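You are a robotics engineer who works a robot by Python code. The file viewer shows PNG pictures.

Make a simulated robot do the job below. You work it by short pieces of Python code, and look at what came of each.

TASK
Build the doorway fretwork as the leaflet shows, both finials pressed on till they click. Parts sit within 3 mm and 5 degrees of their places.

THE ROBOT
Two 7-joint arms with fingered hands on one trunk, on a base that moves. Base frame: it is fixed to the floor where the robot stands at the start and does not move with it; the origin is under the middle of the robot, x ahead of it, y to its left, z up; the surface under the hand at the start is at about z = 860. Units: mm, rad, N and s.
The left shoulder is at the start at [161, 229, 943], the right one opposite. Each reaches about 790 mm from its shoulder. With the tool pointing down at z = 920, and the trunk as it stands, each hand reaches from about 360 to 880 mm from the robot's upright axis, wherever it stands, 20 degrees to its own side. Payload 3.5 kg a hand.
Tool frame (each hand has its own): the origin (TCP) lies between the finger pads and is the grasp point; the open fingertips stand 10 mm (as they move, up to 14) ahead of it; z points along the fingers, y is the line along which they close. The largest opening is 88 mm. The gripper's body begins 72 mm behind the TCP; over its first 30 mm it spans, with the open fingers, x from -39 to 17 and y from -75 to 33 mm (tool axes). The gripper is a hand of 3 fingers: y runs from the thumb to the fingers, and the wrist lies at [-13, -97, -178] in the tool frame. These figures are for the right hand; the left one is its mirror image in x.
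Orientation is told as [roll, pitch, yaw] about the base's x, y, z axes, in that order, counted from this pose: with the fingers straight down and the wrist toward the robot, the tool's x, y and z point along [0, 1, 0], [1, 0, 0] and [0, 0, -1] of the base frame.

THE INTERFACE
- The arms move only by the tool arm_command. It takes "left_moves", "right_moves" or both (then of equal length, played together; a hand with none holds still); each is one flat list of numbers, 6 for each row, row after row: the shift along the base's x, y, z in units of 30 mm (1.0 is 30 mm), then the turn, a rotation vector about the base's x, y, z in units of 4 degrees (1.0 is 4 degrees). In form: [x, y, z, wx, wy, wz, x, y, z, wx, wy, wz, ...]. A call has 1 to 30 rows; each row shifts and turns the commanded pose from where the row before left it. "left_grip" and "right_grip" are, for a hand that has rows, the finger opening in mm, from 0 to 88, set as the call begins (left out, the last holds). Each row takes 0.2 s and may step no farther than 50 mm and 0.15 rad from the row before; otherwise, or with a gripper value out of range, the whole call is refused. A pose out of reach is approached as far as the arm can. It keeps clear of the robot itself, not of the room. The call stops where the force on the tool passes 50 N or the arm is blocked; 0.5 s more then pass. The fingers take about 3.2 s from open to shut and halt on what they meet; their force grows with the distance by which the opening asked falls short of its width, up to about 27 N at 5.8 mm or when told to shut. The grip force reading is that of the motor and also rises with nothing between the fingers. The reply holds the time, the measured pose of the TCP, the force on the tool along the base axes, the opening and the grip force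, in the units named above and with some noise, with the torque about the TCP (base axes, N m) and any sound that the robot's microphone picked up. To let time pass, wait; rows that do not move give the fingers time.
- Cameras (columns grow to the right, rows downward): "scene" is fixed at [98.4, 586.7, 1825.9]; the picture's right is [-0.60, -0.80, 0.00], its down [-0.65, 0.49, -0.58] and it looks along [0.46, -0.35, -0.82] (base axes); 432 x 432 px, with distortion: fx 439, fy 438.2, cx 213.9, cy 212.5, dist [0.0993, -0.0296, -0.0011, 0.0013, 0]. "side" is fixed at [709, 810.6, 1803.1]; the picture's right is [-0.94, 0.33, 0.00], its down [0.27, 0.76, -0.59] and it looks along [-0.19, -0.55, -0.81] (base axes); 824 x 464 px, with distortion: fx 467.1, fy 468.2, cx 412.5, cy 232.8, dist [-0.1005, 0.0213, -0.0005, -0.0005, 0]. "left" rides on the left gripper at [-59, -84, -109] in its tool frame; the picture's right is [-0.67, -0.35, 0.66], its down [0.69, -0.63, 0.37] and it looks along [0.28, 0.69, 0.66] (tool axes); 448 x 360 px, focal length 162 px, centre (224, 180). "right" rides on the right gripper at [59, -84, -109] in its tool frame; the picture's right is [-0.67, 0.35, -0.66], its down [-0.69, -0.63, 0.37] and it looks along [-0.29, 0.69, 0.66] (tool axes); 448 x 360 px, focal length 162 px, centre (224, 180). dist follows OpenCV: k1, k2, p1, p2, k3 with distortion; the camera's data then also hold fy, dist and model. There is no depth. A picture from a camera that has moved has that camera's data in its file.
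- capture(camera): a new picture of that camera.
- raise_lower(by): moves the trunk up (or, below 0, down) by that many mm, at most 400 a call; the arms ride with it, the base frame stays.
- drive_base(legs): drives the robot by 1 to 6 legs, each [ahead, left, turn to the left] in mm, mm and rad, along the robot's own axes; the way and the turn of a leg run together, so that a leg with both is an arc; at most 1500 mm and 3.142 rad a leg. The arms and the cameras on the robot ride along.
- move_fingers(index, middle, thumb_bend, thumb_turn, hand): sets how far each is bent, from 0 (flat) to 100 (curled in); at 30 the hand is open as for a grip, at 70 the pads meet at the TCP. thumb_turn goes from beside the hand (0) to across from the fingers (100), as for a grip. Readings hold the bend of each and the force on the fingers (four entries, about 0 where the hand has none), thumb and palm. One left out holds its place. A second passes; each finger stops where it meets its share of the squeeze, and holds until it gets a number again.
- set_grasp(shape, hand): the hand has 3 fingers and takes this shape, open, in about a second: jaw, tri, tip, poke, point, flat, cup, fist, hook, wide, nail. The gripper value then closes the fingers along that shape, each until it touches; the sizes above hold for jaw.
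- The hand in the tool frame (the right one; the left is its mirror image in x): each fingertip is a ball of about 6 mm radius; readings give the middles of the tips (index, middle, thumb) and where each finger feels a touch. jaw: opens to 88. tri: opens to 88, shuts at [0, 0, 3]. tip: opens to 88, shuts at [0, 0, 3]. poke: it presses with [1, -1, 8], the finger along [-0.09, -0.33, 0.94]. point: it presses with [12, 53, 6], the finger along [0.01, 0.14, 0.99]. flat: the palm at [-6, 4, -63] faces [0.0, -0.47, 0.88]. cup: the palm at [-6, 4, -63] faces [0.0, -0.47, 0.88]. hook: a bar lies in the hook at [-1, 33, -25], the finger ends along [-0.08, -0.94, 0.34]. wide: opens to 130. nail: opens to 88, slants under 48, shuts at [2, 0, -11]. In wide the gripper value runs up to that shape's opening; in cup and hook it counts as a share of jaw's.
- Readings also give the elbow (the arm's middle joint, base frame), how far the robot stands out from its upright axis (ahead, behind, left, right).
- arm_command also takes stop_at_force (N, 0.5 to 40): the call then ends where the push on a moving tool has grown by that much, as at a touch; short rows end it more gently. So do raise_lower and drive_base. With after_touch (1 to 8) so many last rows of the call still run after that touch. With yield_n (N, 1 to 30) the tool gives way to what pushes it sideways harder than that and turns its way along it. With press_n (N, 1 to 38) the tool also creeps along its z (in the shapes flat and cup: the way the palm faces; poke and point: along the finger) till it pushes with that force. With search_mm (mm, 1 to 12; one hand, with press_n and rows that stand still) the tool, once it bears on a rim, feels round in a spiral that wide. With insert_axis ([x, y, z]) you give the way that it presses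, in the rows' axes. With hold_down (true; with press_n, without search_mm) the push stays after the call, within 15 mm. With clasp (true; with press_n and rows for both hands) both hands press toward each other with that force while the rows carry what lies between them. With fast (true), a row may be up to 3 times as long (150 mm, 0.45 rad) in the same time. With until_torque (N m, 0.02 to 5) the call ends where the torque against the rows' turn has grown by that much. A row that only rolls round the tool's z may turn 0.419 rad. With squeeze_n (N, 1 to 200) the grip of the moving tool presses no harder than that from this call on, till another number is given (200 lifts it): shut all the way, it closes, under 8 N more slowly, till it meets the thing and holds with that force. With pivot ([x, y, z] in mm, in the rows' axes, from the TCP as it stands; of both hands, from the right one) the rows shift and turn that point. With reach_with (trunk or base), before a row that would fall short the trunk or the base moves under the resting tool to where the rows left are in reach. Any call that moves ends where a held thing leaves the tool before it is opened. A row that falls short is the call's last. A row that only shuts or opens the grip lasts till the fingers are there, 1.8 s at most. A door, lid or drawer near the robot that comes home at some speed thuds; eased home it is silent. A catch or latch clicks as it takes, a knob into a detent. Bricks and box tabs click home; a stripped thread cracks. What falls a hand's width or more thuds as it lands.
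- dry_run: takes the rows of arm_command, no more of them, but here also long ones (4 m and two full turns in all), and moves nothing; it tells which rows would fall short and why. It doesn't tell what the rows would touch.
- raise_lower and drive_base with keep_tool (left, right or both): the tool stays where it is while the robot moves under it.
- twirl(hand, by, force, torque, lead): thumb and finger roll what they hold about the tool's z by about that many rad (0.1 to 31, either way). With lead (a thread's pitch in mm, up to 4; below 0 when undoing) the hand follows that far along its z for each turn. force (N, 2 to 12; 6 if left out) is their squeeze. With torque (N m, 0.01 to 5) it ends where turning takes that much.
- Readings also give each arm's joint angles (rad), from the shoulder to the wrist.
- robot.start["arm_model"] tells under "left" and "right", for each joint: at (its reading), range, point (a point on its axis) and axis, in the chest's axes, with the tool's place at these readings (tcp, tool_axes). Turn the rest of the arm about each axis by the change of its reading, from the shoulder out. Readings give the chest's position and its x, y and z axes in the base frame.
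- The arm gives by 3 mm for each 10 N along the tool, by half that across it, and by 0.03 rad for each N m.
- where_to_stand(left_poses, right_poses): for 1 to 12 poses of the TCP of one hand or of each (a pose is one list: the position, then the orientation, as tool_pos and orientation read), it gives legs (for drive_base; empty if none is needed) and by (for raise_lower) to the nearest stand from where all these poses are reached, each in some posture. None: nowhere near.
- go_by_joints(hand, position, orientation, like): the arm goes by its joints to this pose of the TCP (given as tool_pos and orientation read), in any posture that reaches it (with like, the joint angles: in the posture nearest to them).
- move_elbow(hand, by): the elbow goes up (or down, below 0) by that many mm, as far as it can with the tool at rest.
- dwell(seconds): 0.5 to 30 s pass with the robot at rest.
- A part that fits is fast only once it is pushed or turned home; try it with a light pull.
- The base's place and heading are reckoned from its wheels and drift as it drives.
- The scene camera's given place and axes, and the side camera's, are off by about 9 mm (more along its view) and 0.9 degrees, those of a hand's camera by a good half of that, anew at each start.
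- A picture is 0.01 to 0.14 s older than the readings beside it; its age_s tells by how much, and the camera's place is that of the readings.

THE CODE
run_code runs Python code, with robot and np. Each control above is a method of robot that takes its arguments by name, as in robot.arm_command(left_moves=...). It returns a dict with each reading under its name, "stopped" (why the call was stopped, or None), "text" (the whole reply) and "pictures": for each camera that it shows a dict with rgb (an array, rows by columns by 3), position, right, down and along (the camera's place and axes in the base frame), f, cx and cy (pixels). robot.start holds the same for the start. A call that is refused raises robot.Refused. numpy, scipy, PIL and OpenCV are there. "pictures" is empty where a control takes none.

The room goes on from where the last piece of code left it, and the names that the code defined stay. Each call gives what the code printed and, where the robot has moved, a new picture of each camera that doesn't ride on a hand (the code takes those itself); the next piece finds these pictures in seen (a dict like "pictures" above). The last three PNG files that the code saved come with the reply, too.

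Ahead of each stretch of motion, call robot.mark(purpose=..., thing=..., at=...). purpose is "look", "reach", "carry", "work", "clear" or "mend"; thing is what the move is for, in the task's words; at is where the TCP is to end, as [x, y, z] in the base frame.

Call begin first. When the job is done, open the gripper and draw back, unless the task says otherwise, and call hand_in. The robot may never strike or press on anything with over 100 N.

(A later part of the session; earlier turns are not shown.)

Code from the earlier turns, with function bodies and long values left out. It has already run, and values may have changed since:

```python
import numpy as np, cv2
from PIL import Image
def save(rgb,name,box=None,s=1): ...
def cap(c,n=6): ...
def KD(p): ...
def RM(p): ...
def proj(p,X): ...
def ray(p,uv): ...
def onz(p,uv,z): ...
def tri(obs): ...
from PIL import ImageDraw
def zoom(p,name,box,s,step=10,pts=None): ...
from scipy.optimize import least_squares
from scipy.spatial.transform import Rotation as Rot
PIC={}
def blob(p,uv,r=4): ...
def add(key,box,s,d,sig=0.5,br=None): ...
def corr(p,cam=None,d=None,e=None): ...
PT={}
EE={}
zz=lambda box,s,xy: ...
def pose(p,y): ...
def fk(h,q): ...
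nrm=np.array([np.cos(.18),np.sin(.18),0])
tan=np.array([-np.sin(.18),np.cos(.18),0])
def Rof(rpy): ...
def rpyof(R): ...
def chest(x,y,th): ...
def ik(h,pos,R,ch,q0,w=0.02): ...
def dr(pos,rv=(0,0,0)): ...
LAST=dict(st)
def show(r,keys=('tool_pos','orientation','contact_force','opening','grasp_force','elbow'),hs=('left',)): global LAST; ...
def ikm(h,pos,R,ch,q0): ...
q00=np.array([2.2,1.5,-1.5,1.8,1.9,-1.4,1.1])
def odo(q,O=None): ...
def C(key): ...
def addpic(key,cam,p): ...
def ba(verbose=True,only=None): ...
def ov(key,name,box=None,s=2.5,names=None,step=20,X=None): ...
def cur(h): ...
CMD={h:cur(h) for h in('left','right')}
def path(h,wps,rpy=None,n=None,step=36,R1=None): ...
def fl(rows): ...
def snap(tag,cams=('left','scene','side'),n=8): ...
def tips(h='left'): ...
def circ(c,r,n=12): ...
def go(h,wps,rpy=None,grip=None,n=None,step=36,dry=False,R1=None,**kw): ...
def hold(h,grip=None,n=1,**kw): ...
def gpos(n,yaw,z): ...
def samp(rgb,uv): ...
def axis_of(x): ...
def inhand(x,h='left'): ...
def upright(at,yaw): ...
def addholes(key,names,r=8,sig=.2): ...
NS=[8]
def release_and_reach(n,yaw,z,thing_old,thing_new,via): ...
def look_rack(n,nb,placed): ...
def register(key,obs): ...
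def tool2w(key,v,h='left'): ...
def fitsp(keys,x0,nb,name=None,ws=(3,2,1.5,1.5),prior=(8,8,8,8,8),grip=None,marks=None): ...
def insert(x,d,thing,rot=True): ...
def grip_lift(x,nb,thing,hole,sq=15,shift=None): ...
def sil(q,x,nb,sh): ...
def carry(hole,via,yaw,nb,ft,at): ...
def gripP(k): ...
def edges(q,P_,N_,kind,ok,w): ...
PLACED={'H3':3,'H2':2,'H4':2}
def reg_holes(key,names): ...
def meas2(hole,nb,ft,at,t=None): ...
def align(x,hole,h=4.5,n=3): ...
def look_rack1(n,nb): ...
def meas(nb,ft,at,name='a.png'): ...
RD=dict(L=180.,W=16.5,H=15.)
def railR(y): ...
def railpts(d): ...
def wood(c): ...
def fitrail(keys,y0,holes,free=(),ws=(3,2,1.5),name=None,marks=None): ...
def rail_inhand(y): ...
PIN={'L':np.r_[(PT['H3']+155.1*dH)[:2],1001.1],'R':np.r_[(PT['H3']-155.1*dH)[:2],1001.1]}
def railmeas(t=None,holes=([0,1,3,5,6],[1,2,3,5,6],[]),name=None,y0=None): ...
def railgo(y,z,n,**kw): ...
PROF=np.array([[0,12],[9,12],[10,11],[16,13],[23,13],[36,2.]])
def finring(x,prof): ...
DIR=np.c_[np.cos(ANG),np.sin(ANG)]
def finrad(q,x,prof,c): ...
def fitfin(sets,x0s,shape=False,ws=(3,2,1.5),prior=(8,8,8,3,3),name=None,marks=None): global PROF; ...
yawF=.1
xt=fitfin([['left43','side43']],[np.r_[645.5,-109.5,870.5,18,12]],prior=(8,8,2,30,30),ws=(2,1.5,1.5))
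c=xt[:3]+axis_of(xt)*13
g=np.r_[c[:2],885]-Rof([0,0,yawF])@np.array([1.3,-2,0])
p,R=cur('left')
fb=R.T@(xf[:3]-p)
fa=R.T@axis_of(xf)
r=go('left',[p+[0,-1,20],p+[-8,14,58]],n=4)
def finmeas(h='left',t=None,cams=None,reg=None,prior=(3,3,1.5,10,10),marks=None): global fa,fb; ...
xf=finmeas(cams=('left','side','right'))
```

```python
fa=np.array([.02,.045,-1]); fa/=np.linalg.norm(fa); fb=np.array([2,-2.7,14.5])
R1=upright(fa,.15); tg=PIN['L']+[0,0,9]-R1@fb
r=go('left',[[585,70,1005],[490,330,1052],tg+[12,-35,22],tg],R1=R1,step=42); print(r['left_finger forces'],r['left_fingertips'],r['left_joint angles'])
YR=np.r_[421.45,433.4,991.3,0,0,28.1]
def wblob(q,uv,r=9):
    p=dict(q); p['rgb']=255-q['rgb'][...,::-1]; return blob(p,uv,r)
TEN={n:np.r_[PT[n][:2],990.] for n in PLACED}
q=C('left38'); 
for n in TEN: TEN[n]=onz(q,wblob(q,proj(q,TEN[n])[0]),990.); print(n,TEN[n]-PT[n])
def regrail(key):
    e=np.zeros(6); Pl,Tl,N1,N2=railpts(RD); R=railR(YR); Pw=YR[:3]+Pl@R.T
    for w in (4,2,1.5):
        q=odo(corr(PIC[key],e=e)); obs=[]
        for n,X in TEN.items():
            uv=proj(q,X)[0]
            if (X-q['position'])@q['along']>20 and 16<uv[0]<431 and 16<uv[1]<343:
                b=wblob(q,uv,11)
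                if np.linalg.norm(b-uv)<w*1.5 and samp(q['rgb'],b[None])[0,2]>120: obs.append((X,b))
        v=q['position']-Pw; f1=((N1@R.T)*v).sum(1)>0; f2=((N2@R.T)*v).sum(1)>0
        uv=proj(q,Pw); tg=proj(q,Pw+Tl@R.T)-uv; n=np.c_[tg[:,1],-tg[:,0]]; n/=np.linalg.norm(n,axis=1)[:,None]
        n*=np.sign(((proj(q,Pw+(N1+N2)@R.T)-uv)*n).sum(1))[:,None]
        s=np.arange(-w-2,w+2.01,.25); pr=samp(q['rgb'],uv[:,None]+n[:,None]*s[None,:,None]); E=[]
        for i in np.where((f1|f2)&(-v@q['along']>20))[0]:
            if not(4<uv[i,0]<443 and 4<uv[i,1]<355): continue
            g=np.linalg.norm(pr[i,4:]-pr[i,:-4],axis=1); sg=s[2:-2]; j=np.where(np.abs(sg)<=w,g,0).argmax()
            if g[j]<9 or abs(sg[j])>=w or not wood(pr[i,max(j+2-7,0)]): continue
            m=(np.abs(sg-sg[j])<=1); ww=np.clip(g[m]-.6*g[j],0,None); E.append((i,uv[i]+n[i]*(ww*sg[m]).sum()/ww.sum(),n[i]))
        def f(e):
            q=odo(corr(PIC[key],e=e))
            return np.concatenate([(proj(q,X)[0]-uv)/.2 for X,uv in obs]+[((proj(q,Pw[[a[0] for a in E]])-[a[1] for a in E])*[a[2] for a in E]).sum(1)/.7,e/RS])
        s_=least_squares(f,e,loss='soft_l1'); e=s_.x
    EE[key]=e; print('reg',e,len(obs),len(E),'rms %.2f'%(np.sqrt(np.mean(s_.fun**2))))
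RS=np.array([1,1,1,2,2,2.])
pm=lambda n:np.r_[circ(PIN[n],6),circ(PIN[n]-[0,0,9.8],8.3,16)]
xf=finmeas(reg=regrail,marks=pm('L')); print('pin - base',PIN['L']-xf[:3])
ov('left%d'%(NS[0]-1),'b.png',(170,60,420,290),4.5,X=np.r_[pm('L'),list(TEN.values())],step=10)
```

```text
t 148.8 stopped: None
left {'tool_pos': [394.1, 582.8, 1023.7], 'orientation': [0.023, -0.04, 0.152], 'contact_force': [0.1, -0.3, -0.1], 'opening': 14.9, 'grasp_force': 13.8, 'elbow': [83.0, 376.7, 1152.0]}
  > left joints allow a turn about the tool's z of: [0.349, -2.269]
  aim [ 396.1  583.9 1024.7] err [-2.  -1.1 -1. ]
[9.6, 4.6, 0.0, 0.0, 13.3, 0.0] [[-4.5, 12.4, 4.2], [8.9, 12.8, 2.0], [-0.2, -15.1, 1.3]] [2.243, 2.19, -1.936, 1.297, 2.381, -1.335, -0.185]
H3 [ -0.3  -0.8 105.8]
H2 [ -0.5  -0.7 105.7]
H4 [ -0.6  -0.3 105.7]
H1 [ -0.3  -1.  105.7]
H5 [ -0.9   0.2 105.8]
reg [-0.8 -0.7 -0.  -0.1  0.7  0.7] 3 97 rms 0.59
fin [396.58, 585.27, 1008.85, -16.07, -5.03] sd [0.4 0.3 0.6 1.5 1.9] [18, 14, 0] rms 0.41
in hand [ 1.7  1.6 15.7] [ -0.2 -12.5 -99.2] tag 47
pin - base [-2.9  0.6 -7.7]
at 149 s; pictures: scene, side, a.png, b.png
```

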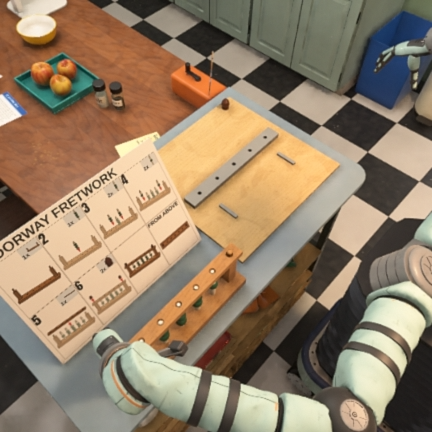

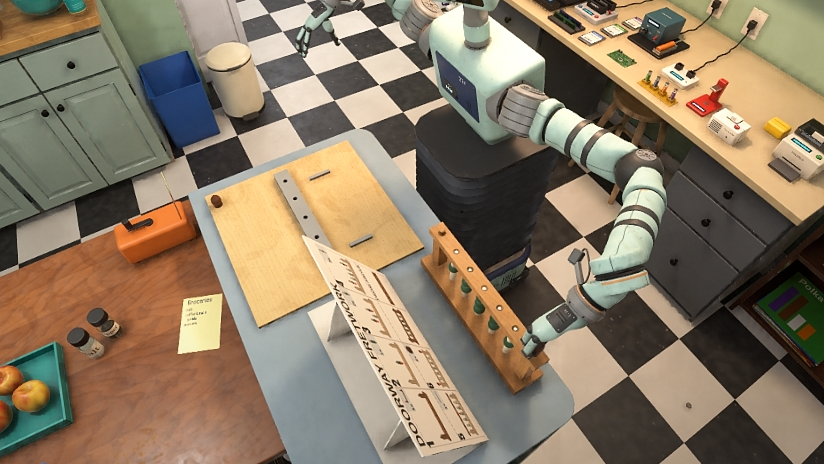

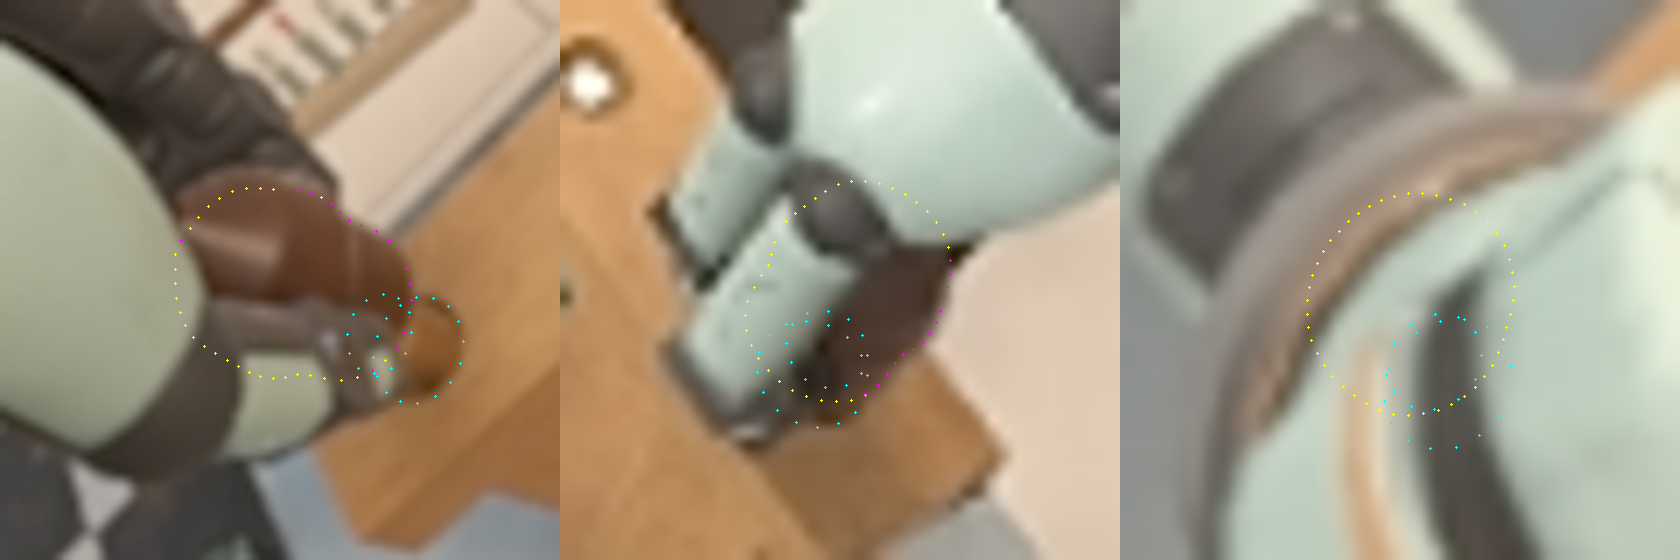

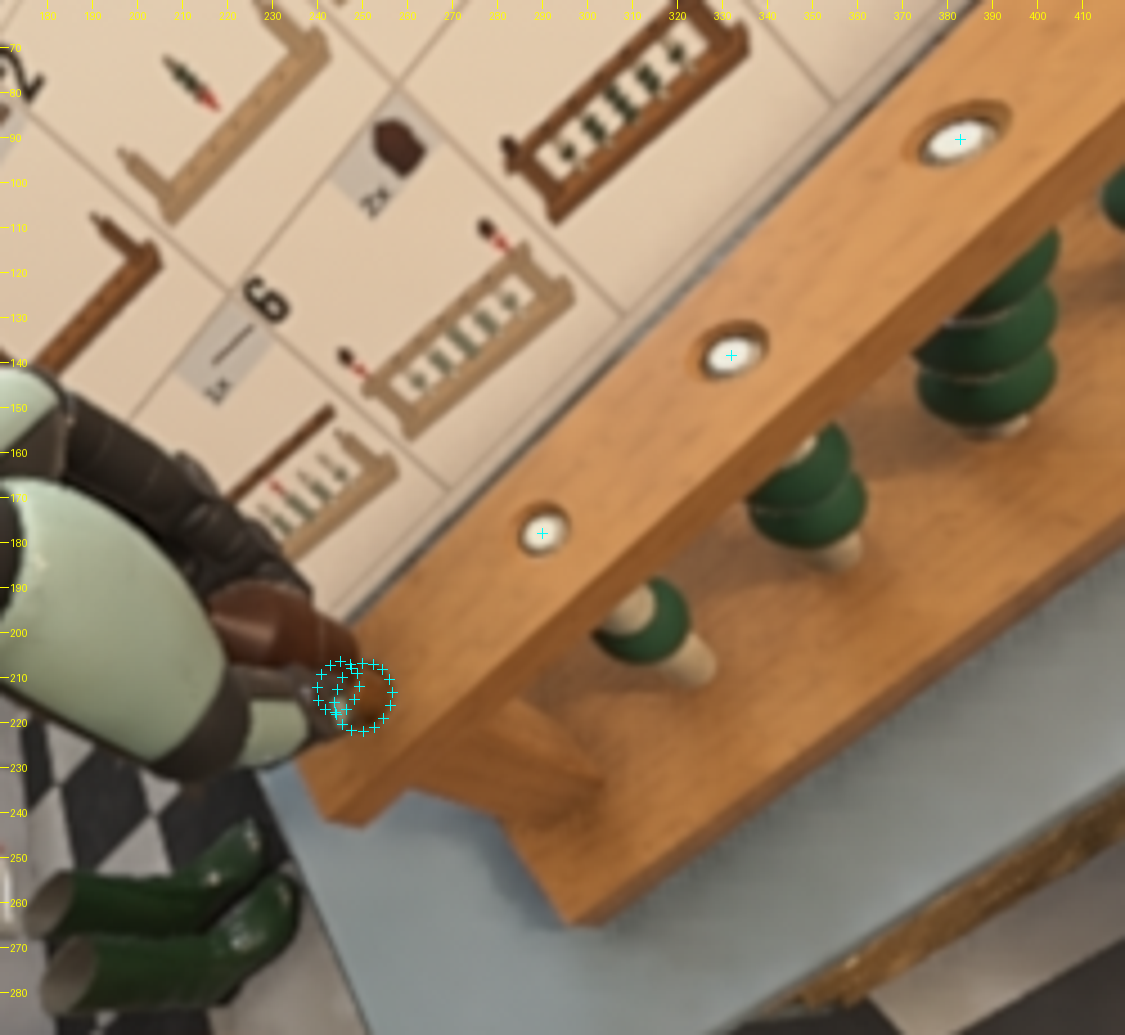

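```python
def finov(keys,poses,name,box,s,h='left'):
    ims=[]
    for k,(b_,a_) in zip(keys,poses):
        q=C(k); b=tool2w(k,b_,h); a=tool2w(k,np.array(b_)+a_,h)-b; x=np.r_[b,a[:2]/a[2]*100]
        c=proj(q,b+axis_of(x)*15)[0]; r=finrad(q,x,PROF,c)
        im=Image.fromarray((255*(q['rgb'].clip(0,255)/255)**.6).astype(np.uint8)).crop(box); im=im.resize((im.width*s,im.height*s),Image.BICUBIC); d=ImageDraw.Draw(im)
        for u,v in (np.r_[c+DIR*r[:,None]]-box[:2]+.5)*s: d.ellipse([u-1,v-1,u+1,v+1],fill=(255,0,255))
        ims.append(np.array(im))
    Image.fromarray(np.hstack(ims)).save(name)
fa=np.array([.021,.076,-1]); fa/=np.linalg.norm(fa); fb=np.array([2,-3.1,14.5])
finov(['left45','left46','left47'],[(fb,fa)]*3,'a.png',(210,180,258,225),12)
print(PIN['L']-tool2w('left47',fb))
```

```text
[ 1.8  1.1 -8.8]
at 149 s; pictures: a.png
```

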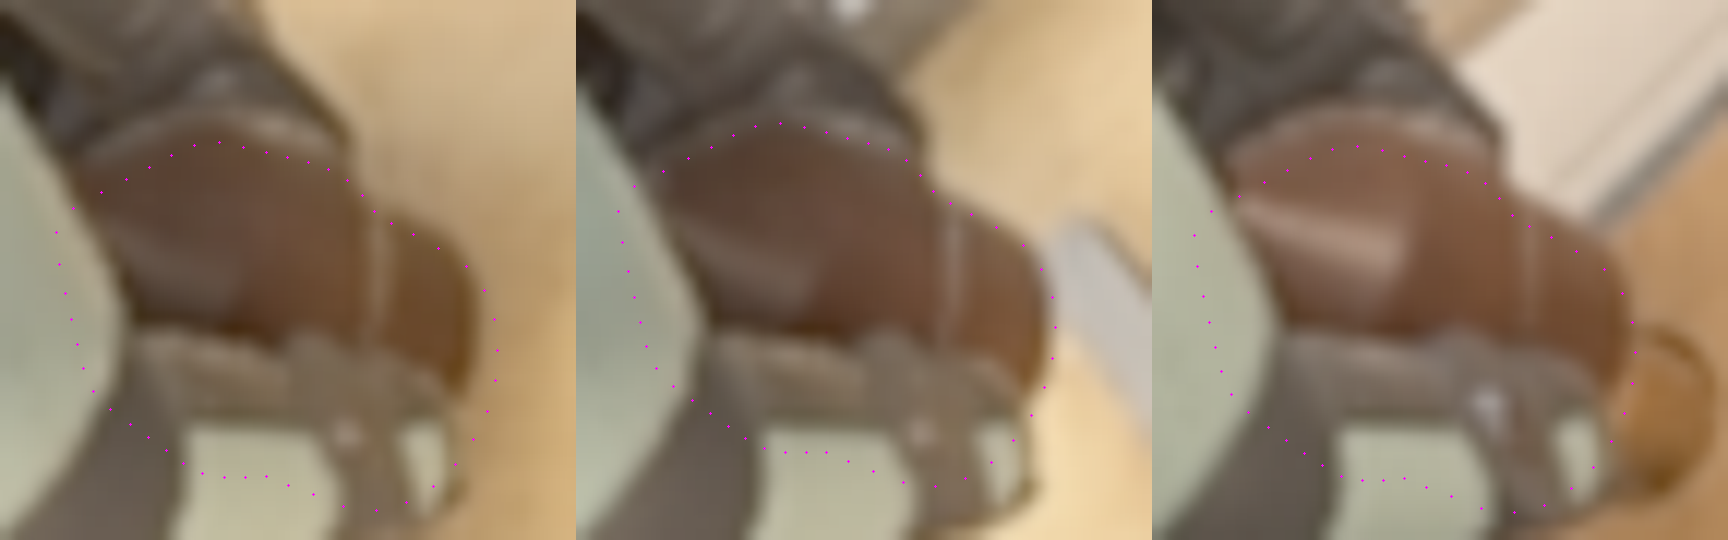

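```python
def orth(R): U,_,Vt=np.linalg.svd(R); return U@Vt
MNT={}
for h in('left','right'):
    ts=[];Rs=[]
    for k,p in PIC.items():
        if p['cam']==h and 'rd' in p:
            R=Rof(p['rd'][h+'_orientation']); ts.append(R.T@(p['position']-p['rd'][h+'_tool_pos'])); Rs.append(orth(RM(p))@R)
    MNT[h]=(np.median(ts,0),orth(np.mean(Rs,0))); print(h,MNT[h][0],np.std(ts,0)); 
    if h=='left': print(np.array(ts)[-10:])
def toolpose(p,h):
    t,M=MNT[h]; R=orth(RM(p)).T@M; return p['position']-R@t,R
def tool2w(key,v,h='left'):
    o,R=toolpose(PIC[key],h); X=o+R@np.array(v)
    q0=corr(PIC[key]); q=C(key); return q['position']+RM(q).T@(RM(q0)@(X-q0['position']))
def cur(h): return toolpose(cap(h,3),h)
print(cur('left')[0],LAST['left_tool_pos'])
xf=finmeas(t='46',cams=('left','side','right'))
finov(['left45','left46','left47'],[(fb,fa)]*3,'b.png',(210,180,258,225),12)
print(PIN['L']-tool2w('left47',fb),(tool2w('left47',fb+fa)-tool2w('left47',fb))*100)
```

```text
left [ -58.9  -84.6 -109.8] [0.7 0.8 0.8]
[[ -57.7  -83.9 -107.9]
 [ -57.9  -84.9 -109.8]
 [ -59.9  -85.6 -109.2]
 [ -58.6  -85.2 -108.4]
 [ -59.1  -84.5 -110.3]
 [ -59.1  -84.5 -110.3]
 [ -58.4  -84.3 -110.5]
 [ -58.2  -84.  -110.3]
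 [ -58.8  -86.8 -110.5]
 [ -59.4  -84.1 -109.9]]
right [  59.7  -85.  -109. ] [0.1 0.6 0.4]
[ 394.5  582.3 1023.8] [394.1, 582.8, 1023.7]
fin [639.2, -92.55, 928.15, 8.36, 4.87] sd [0.3 0.3 0.2 1.9 1.8] [12, 28, 20] rms 0.41
in hand [ 1.8 -1.2 15.1] [  4.    8.9 -99.5] tag 46
[-0.4  1.4 -8.3] [ 4.8  2.5 99.9]
at 149 s; pictures: a.png, b.png
```

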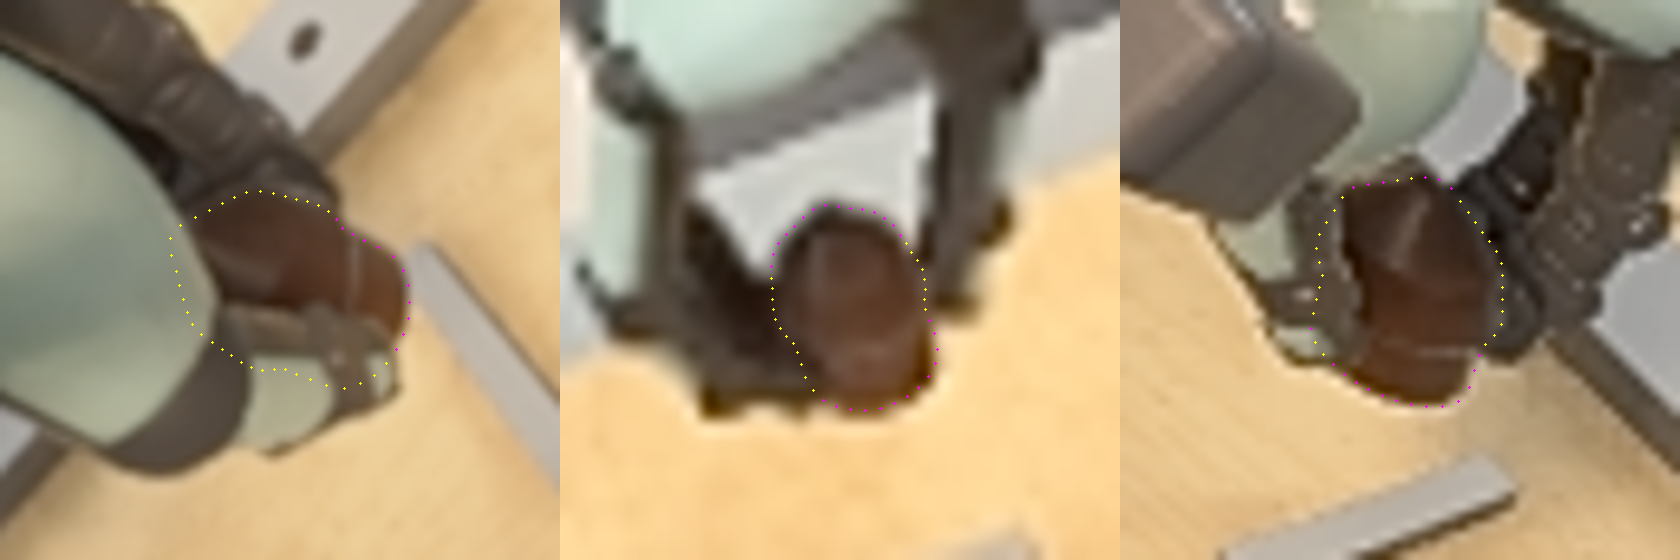

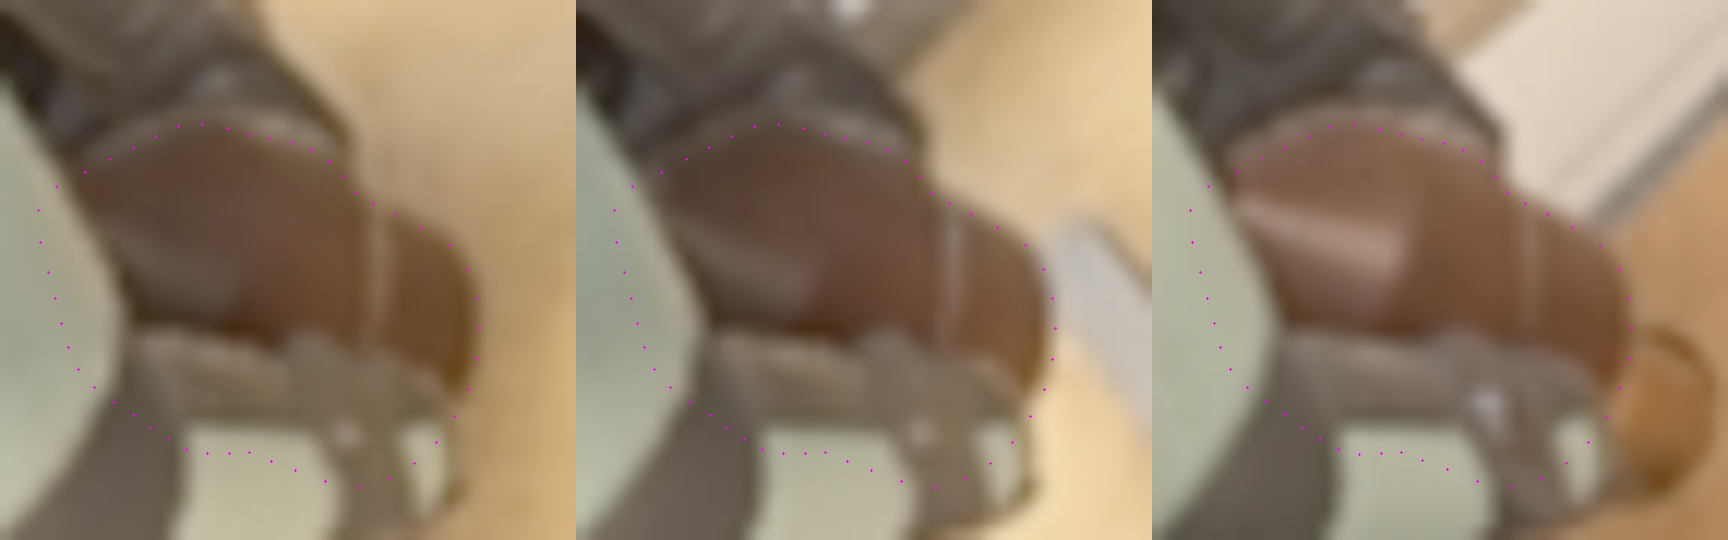

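```python
def fin_down(h,d,hgt,tilt,depth=9,F=6):
    p,R=cur(h); b=p+R@fb
    Rc=Rot.from_rotvec(np.cross([tilt[0]/100,tilt[1]/100,1],[0,0,1.])).as_matrix(); p1=b+Rc@(p-b)+[d[0],d[1],0]
    robot.mark(purpose='work',thing='finial',at=fl(p1-[0,0,hgt+10]))
    CMD[h]=(p,R); r1,e=path(h,[p1-[0,0,max(hgt-4,0)]],R1=Rc@R,n=2); CMD[h]=e
    r2,e=path(h,[p1-[0,0,hgt+depth]],n=7)
    r=show(robot.arm_command(**{h+'_moves':fl(np.r_[r1,r2])},stop_at_force=F),keys=('tool_pos','contact_force','opening','grasp_force','fingertips','finger forces'),hs=(h,)); p2=cur(h)[0]
    print('sank',p1[2]-p2[2],'to touch',hgt,'xy err',p2[:2]-p1[:2])
def fin_check(h,n,ref):
    t=str(NS[0]); NS[0]+=1; snap(t,(h,'side','scene')); regrail(h+t)
    print('pin - base',PIN[n]-tool2w(h+t,fb,h),'tag',t)
    finov([ref,h+t],[(fb,fa)]*2,'b.png',(205,175,265,230) if h=='left' else (183,175,243,230),12,h)
fin_down('left',(-.5,1.0),8.3,(2.5,1.2))
fin_check('left','L','left47')
```

```text
t 151.1 stopped: None
left {'tool_pos': [393.2, 583.7, 1007.0], 'contact_force': [-1.1, -1.0, 0.7], 'opening': 14.9, 'grasp_force': 13.3, 'fingertips': [[-5.0, 12.0, 3.2], [8.9, 12.8, 2.0], [-1.4, -16.0, 1.6]], 'finger forces': [9.2, 3.2, 0.0, 0.0, 12.3, 0.1]}
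  > left joints allow a turn about the tool's z of: [0.524, -2.269]
sank 15.486994236266355 to touch 8.3 xy err [-0.6  0.9]
reg [-0.1 -1.1  0.8 -1.   0.6 -1.8] 3 94 rms 0.58
pin - base [ 0.1 -0.1  8.1] tag 48
at 151 s; pictures: scene, side, b.png
```

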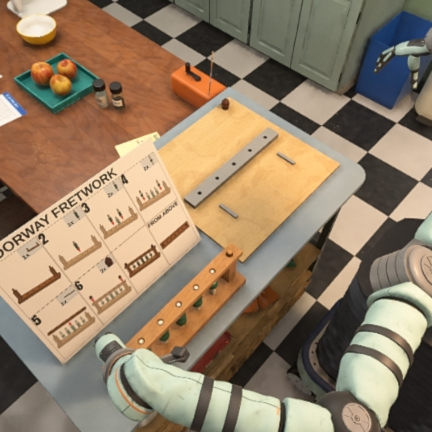

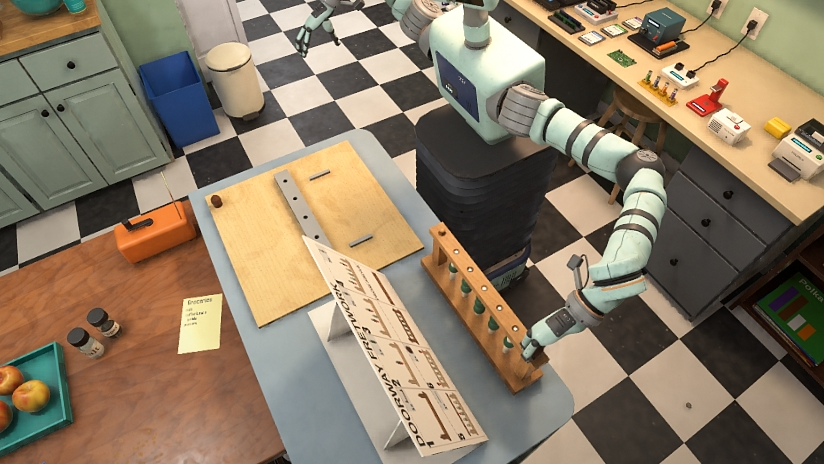

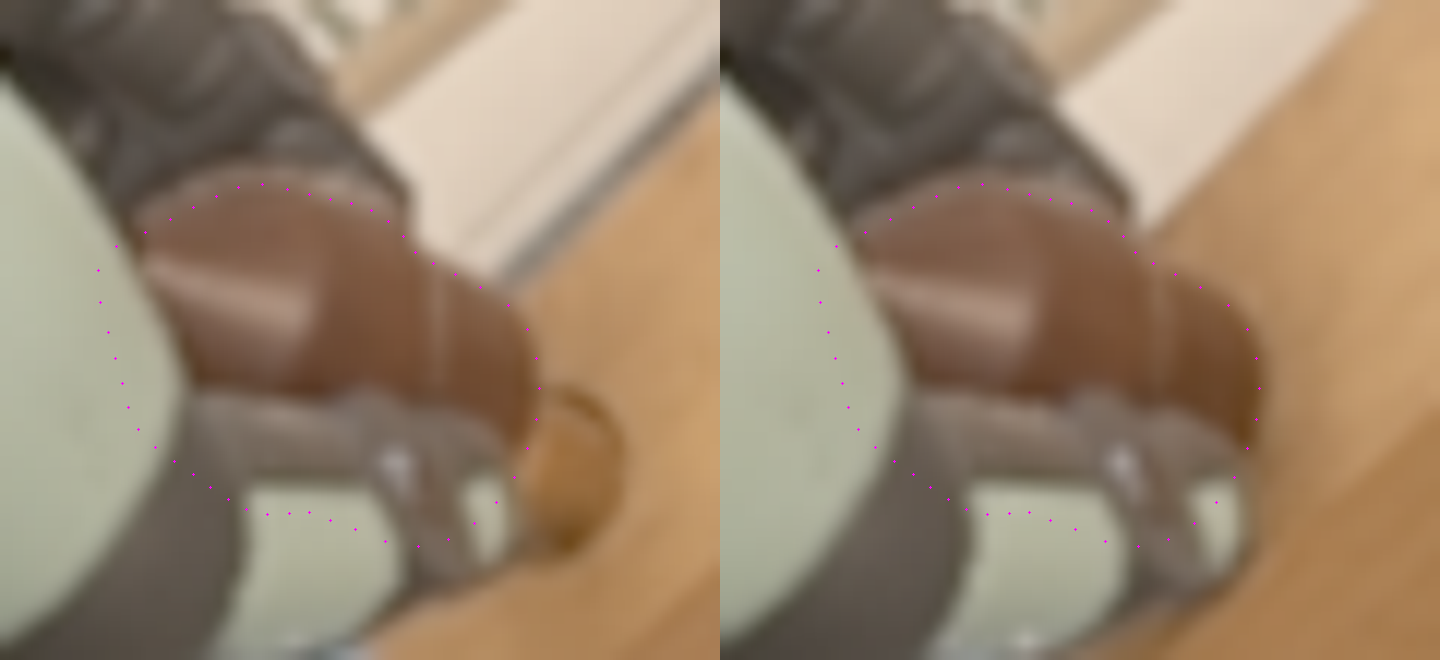

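```python
r=hold('left',grip=8,n=8,squeeze_n=26,press_n=16,insert_axis=[0,0,-1]); print(r.get('left_touch'),r.get('left_mean force'))
print([k for k in r if not k.startswith(('left_','right_'))])
fin_check('left','L','left48')
```

```text
t 153.9 stopped: None
left {'tool_pos': [394.0, 578.7, 1001.8], 'orientation': [0.03, -0.069, 0.147], 'contact_force': [-0.7, -6.9, 14.0], 'opening': 12.2, 'grasp_force': 18.9, 'fingertips': [[-4.4, 4.9, 2.3], [10.2, 15.0, 4.1], [1.9, -13.1, 2.0]], 'finger forces': [15.1, 10.4, 0.0, 0.0, 25.6, 0.0]}
  > left joints allow a turn about the tool's z of: [0.524, -2.443]
  > heard: snap
[[-1.3, 5.1, 3.7], [9.3, 12.4, 5.3], [0.8, -11.2, 3.5]] [-2.5, -6.0, 15.4]
['stopped', 'text', 'time_s', "left joints allow a turn about the tool's z of", 'trunk travel left (down, up)', 'robot x, y, heading', 'stands out', 'chest position', 'chest axes', 'heard', 'pictures']
reg [ -0.4  -3.2  -0.9  -4.7   0.4 -10.8] 3 97 rms 0.85
pin - base [-0.4  7.5 13.5] tag 49
at 154 s; pictures: scene, side, b.png
```

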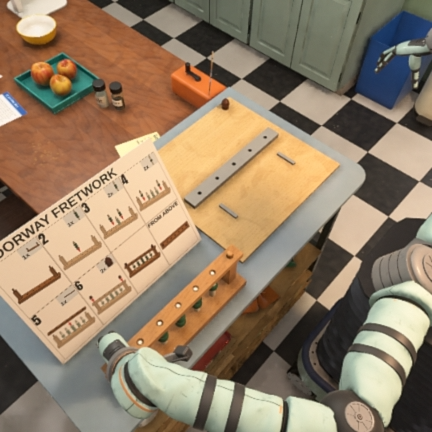

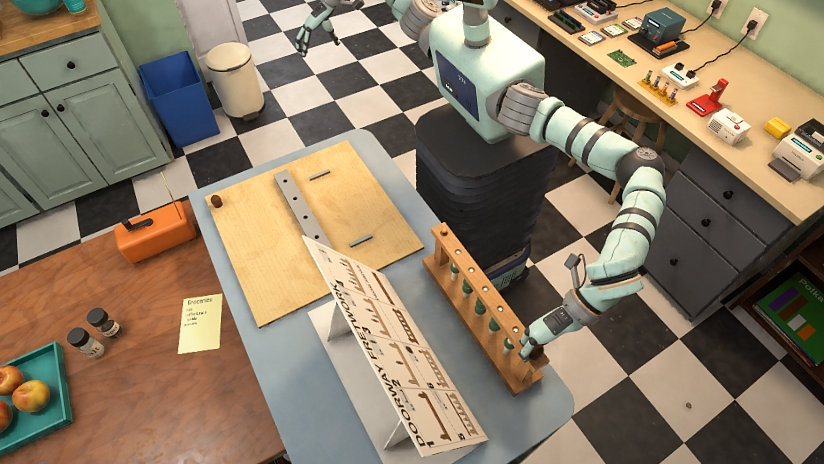

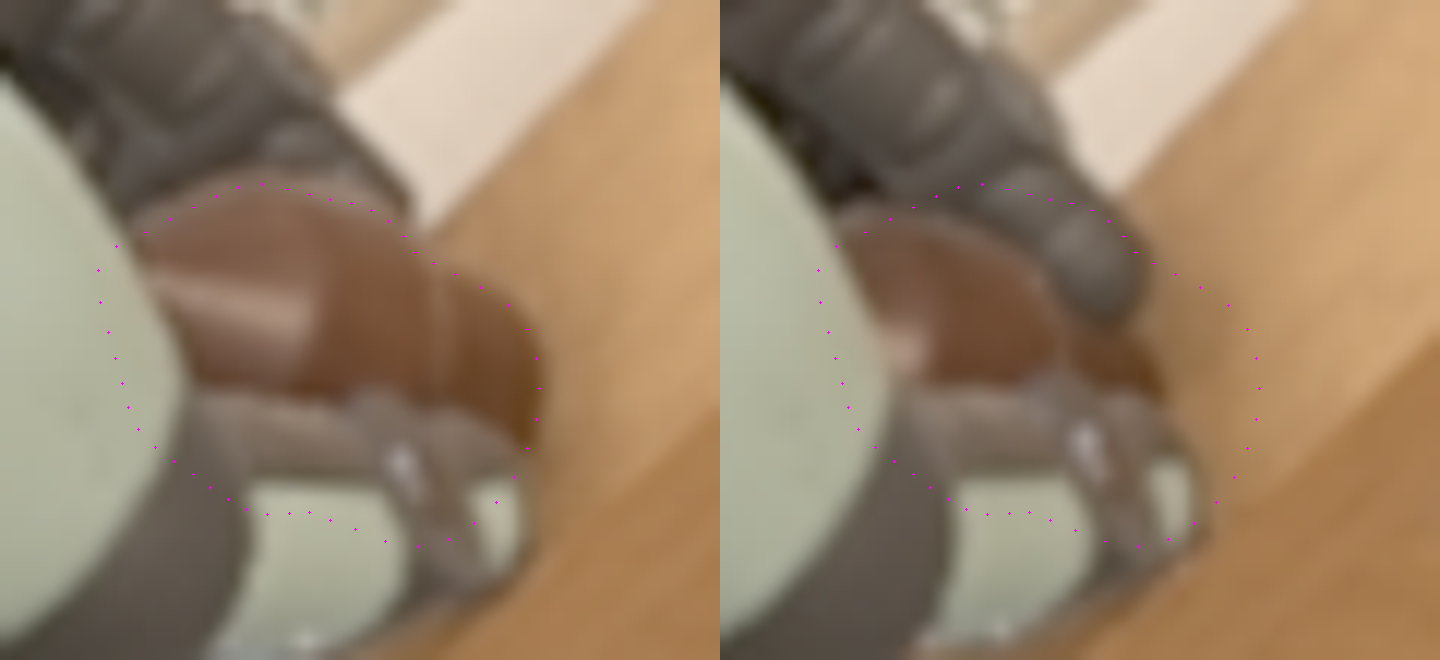

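```python
p,R=cur('left'); print(p)
r=go('left',[[393.3,583.3,1007]],n=3,squeeze_n=12); print(r['left_fingertips'],r['left_finger forces'])
p,R=cur('left')
r=show(robot.arm_command(left_moves=[0,0,1.2/30,0,0,0]*3+[0.]*18),keys=('tool_pos','contact_force','mean force','fingertips','finger forces'))
snap('50'); NS[0]=51
yy=fitrail(['side50','scene50'],YR+[-2,0,0,0,0,-2],[[],[]],ws=(3,2,1.5))
finov(['left48','left50'],[(fb,fa)]*2,'b.png',(205,175,265,230),12)
```

```text
[ 393.5  578.2 1001.1]
t 154.9 stopped: None
left {'tool_pos': [393.9, 585.5, 1002.1], 'orientation': [0.027, -0.069, 0.148], 'contact_force': [0.1, -7.2, 3.7], 'opening': 13.4, 'grasp_force': 11.8, 'elbow': [79.7, 379.6, 1143.8]}
  > left joints allow a turn about the tool's z of: [0.349, -2.443]
  aim [ 393.3  583.3 1007. ] err [ 0.6  2.2 -4.9]
[[-5.9, 6.5, 1.8], [9.3, 14.9, 4.2], [1.5, -12.3, 1.8]] [10.3, 6.9, 0.0, 0.0, 10.9, 0.0]
t 156.3 stopped: None
left {'tool_pos': [392.3, 587.2, 1003.9], 'contact_force': [1.1, -4.3, -1.4], 'mean force': [0.93, -4.35, -0.82], 'fingertips': [[-5.9, 6.5, 1.8], [8.8, 15.6, 5.1], [1.5, -12.3, 1.8]], 'finger forces': [8.1, 6.8, 0.0, 0.1, 9.4, 0.0]}
  > left joints allow a turn about the tool's z of: [0.349, -2.443]
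rail [417.21, 440.87, 991.41, 0.7, 0.03, 23.2] sd [0.4 0.3 0.2 0.3 8.6 0.1] [107, 64] rms 0.28
   side []
   scene []
at 156 s; pictures: scene, side, b.png
```

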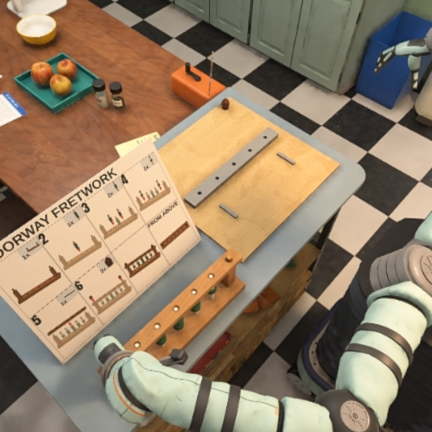

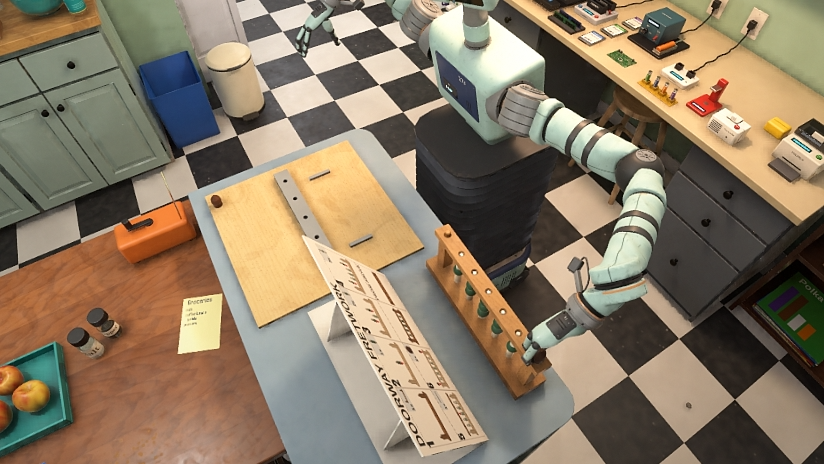

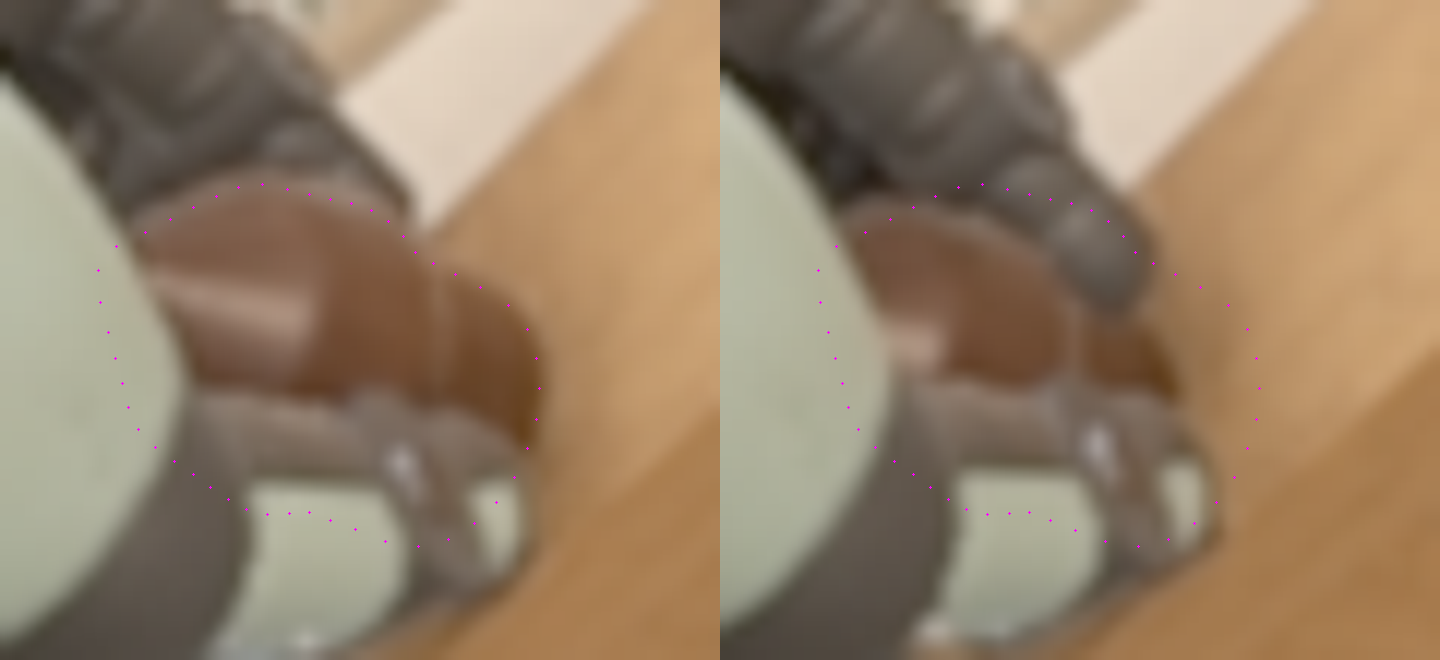

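```python
r=show(robot.arm_command(left_moves=[0.2/30,-.7/30,1/30,0,0,0]*2+[0.]*18),keys=('tool_pos','contact_force','mean force','fingertips','finger forces'))
snap('51'); NS[0]=52
yy=fitrail(['left51','side51','scene51'],yy,[[],[],[]],ws=(3,2,1.5))
finov(['left50','left51'],[(fb,fa)]*2,'b.png',(205,175,265,230),12)
```

```text
t 157.5 stopped: None
left {'tool_pos': [393.2, 587.9, 1003.3], 'contact_force': [-0.4, -2.7, -4.2], 'mean force': [0.21, -2.5, -4.02], 'fingertips': [[-5.9, 6.5, 1.8], [8.8, 15.6, 5.1], [1.5, -12.3, 1.8]], 'finger forces': [6.9, 6.8, 0.0, 0.1, 9.0, 0.1]}
  > left joints allow a turn about the tool's z of: [0.349, -2.443]
rail [416.31, 443.51, 989.81, -0.16, -3.75, 23.17] sd [0.1 0.3 0.1 0.2 0.7 0.1] [94, 108, 82] rms 0.46
   left []
   side []
   scene []
at 158 s; pictures: scene, side, b.png
```

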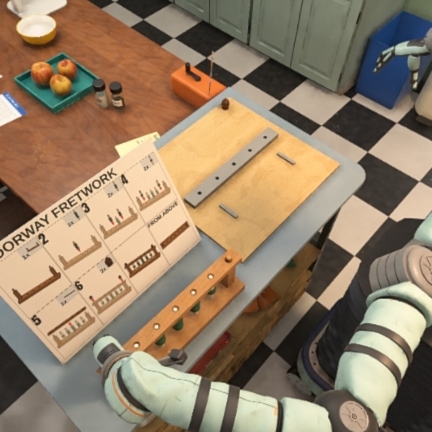

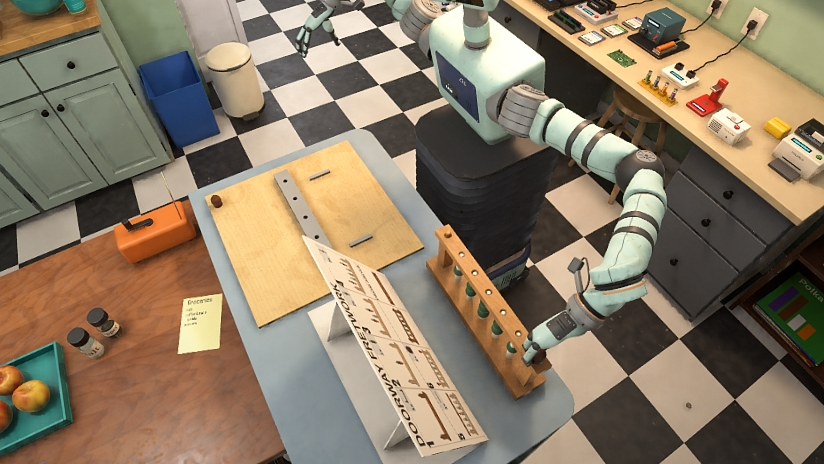

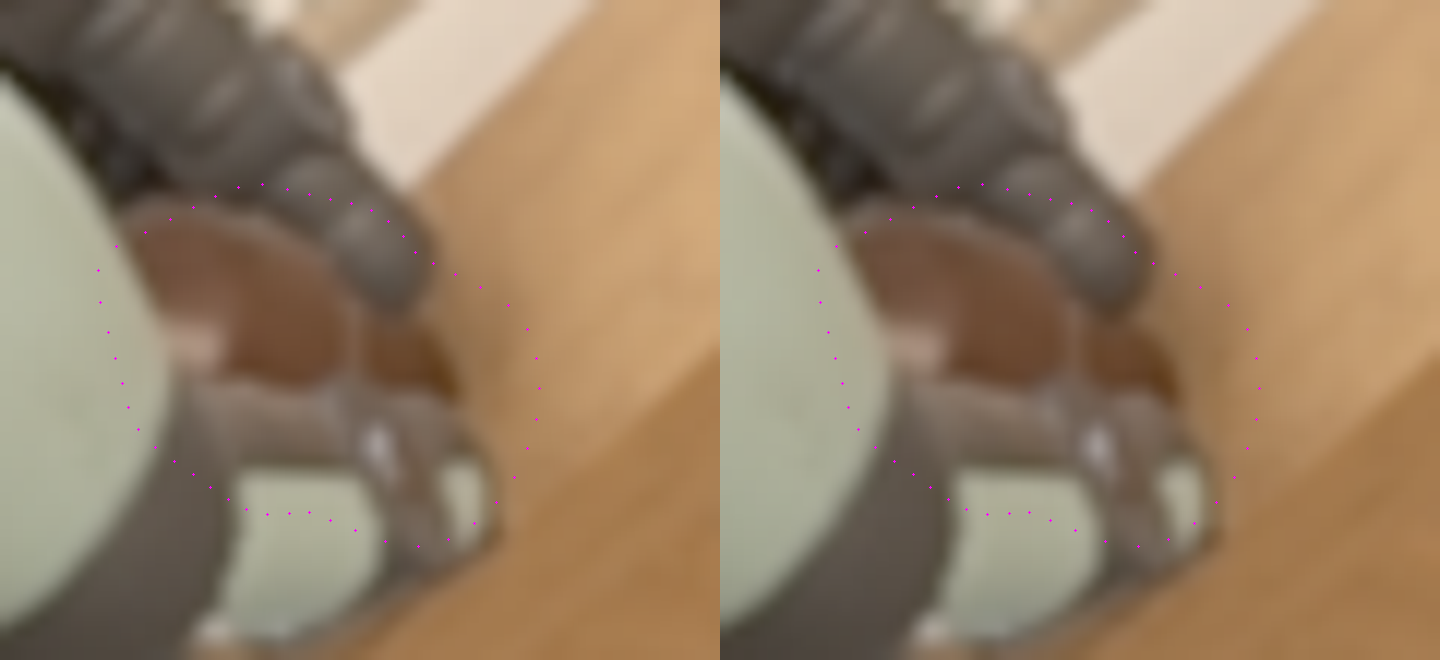

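```python
robot.mark(purpose='clear',thing='finial',at=[393,587,1065])
r=show(robot.arm_command(left_moves=[0,0,-1.5/30,0,0,0]+[0.]*24,left_grip=42),keys=('tool_pos','contact_force','opening','fingertips','finger forces'))
assert r['left_opening']>35
p,_=cur('left')
r=go('left',[p+[0,0,42],p+[22,-35,68]],[0,0,.1],n=5)
snap('52'); NS[0]=53
YR=fitrail(['side52','scene52'],np.r_[417,441,991.3,0,0,23.2],[[],[]],ws=(3,2,1.5))
PL2=YR[:3]+railR(np.r_[YR[:3],0,0,YR[5]])@[0,155,0]; print(PL2)
xl=fitfin([['left52','side52']],[np.r_[PL2,0,0]],prior=(5,5,5,10,10),name='a.png')
sd0=C('side0')
for uv in [(240,120),(185,149),(172,160),(505,105)]: print(onz(sd0,uv,0))
for nn,t in [(150,-400),(160,-400),(150,-440)]:
    b=nn*nrm+t*tan; ch=chest(b[0],b[1],.18)
    print(nn,t,b,[round(ikm('left',np.array(P),Rof([0,0,y]),ch,q00)[1],2) for P,y in [([922,-82,885],.05),([922,-82,940],.05),([440,288,1005],.15),([440,288,1050],.15)]])
print(LAST['robot x, y, heading'])
```

```text
t 159.0 stopped: None
left {'tool_pos': [393.1, 587.5, 1003.3], 'contact_force': [0.1, -0.6, -0.5], 'opening': 42.0, 'fingertips': [[-5.0, 27.5, 3.6], [9.7, 28.3, 2.5], [1.3, -28.1, 1.5]], 'finger forces': [0.0, 0.0, 0.1, 0.0, 0.1, 0.1]}
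  > left joints allow a turn about the tool's z of: [0.349, -2.443]
t 160.5 stopped: None
left {'tool_pos': [416.7, 552.9, 1071.7], 'orientation': [0.006, -0.005, 0.101], 'contact_force': [1.0, -0.1, -0.2], 'opening': 42.0, 'grasp_force': 0.0, 'elbow': [101.7, 379.1, 1166.2]}
  > left joints allow a turn about the tool's z of: [0.349, -2.094]
  aim [ 414.4  552.6 1072. ] err [ 2.3  0.3 -0.3]
rail [417.19, 444.24, 991.48, 0.18, 0.68, 22.85] sd [0.3 0.2 0.3 0.3 6.6 0.2] [107, 63] rms 0.30
   side []
   scene []
[394.4 597.6 991.5]
fin [393.72, 597.91, 991.29, -1.83, -1.62] sd [0.2 0.2 0.2 1.1 1.4] [39, 47] rms 0.25
[  928.4 -1519.6     0. ]
[ 1256.4 -1387.3     0. ]
[ 1331.6 -1324.7     0. ]
[ -587.5 -1106.4     0. ]
150 -400 [ 219.2 -366.7    0. ] [np.float64(0.59), np.float64(0.59), np.float64(0.11), np.float64(0.13)]
160 -400 [ 229.  -364.9    0. ] [np.float64(0.68), np.float64(0.68), np.float64(0.08), np.float64(0.1)]
150 -440 [ 226.3 -406.     0. ] [np.float64(0.61), np.float64(0.61), np.float64(0.17), np.float64(0.2)]
[120.3, -150.6, 0.175]
at 160 s; pictures: scene, side, a.png
```

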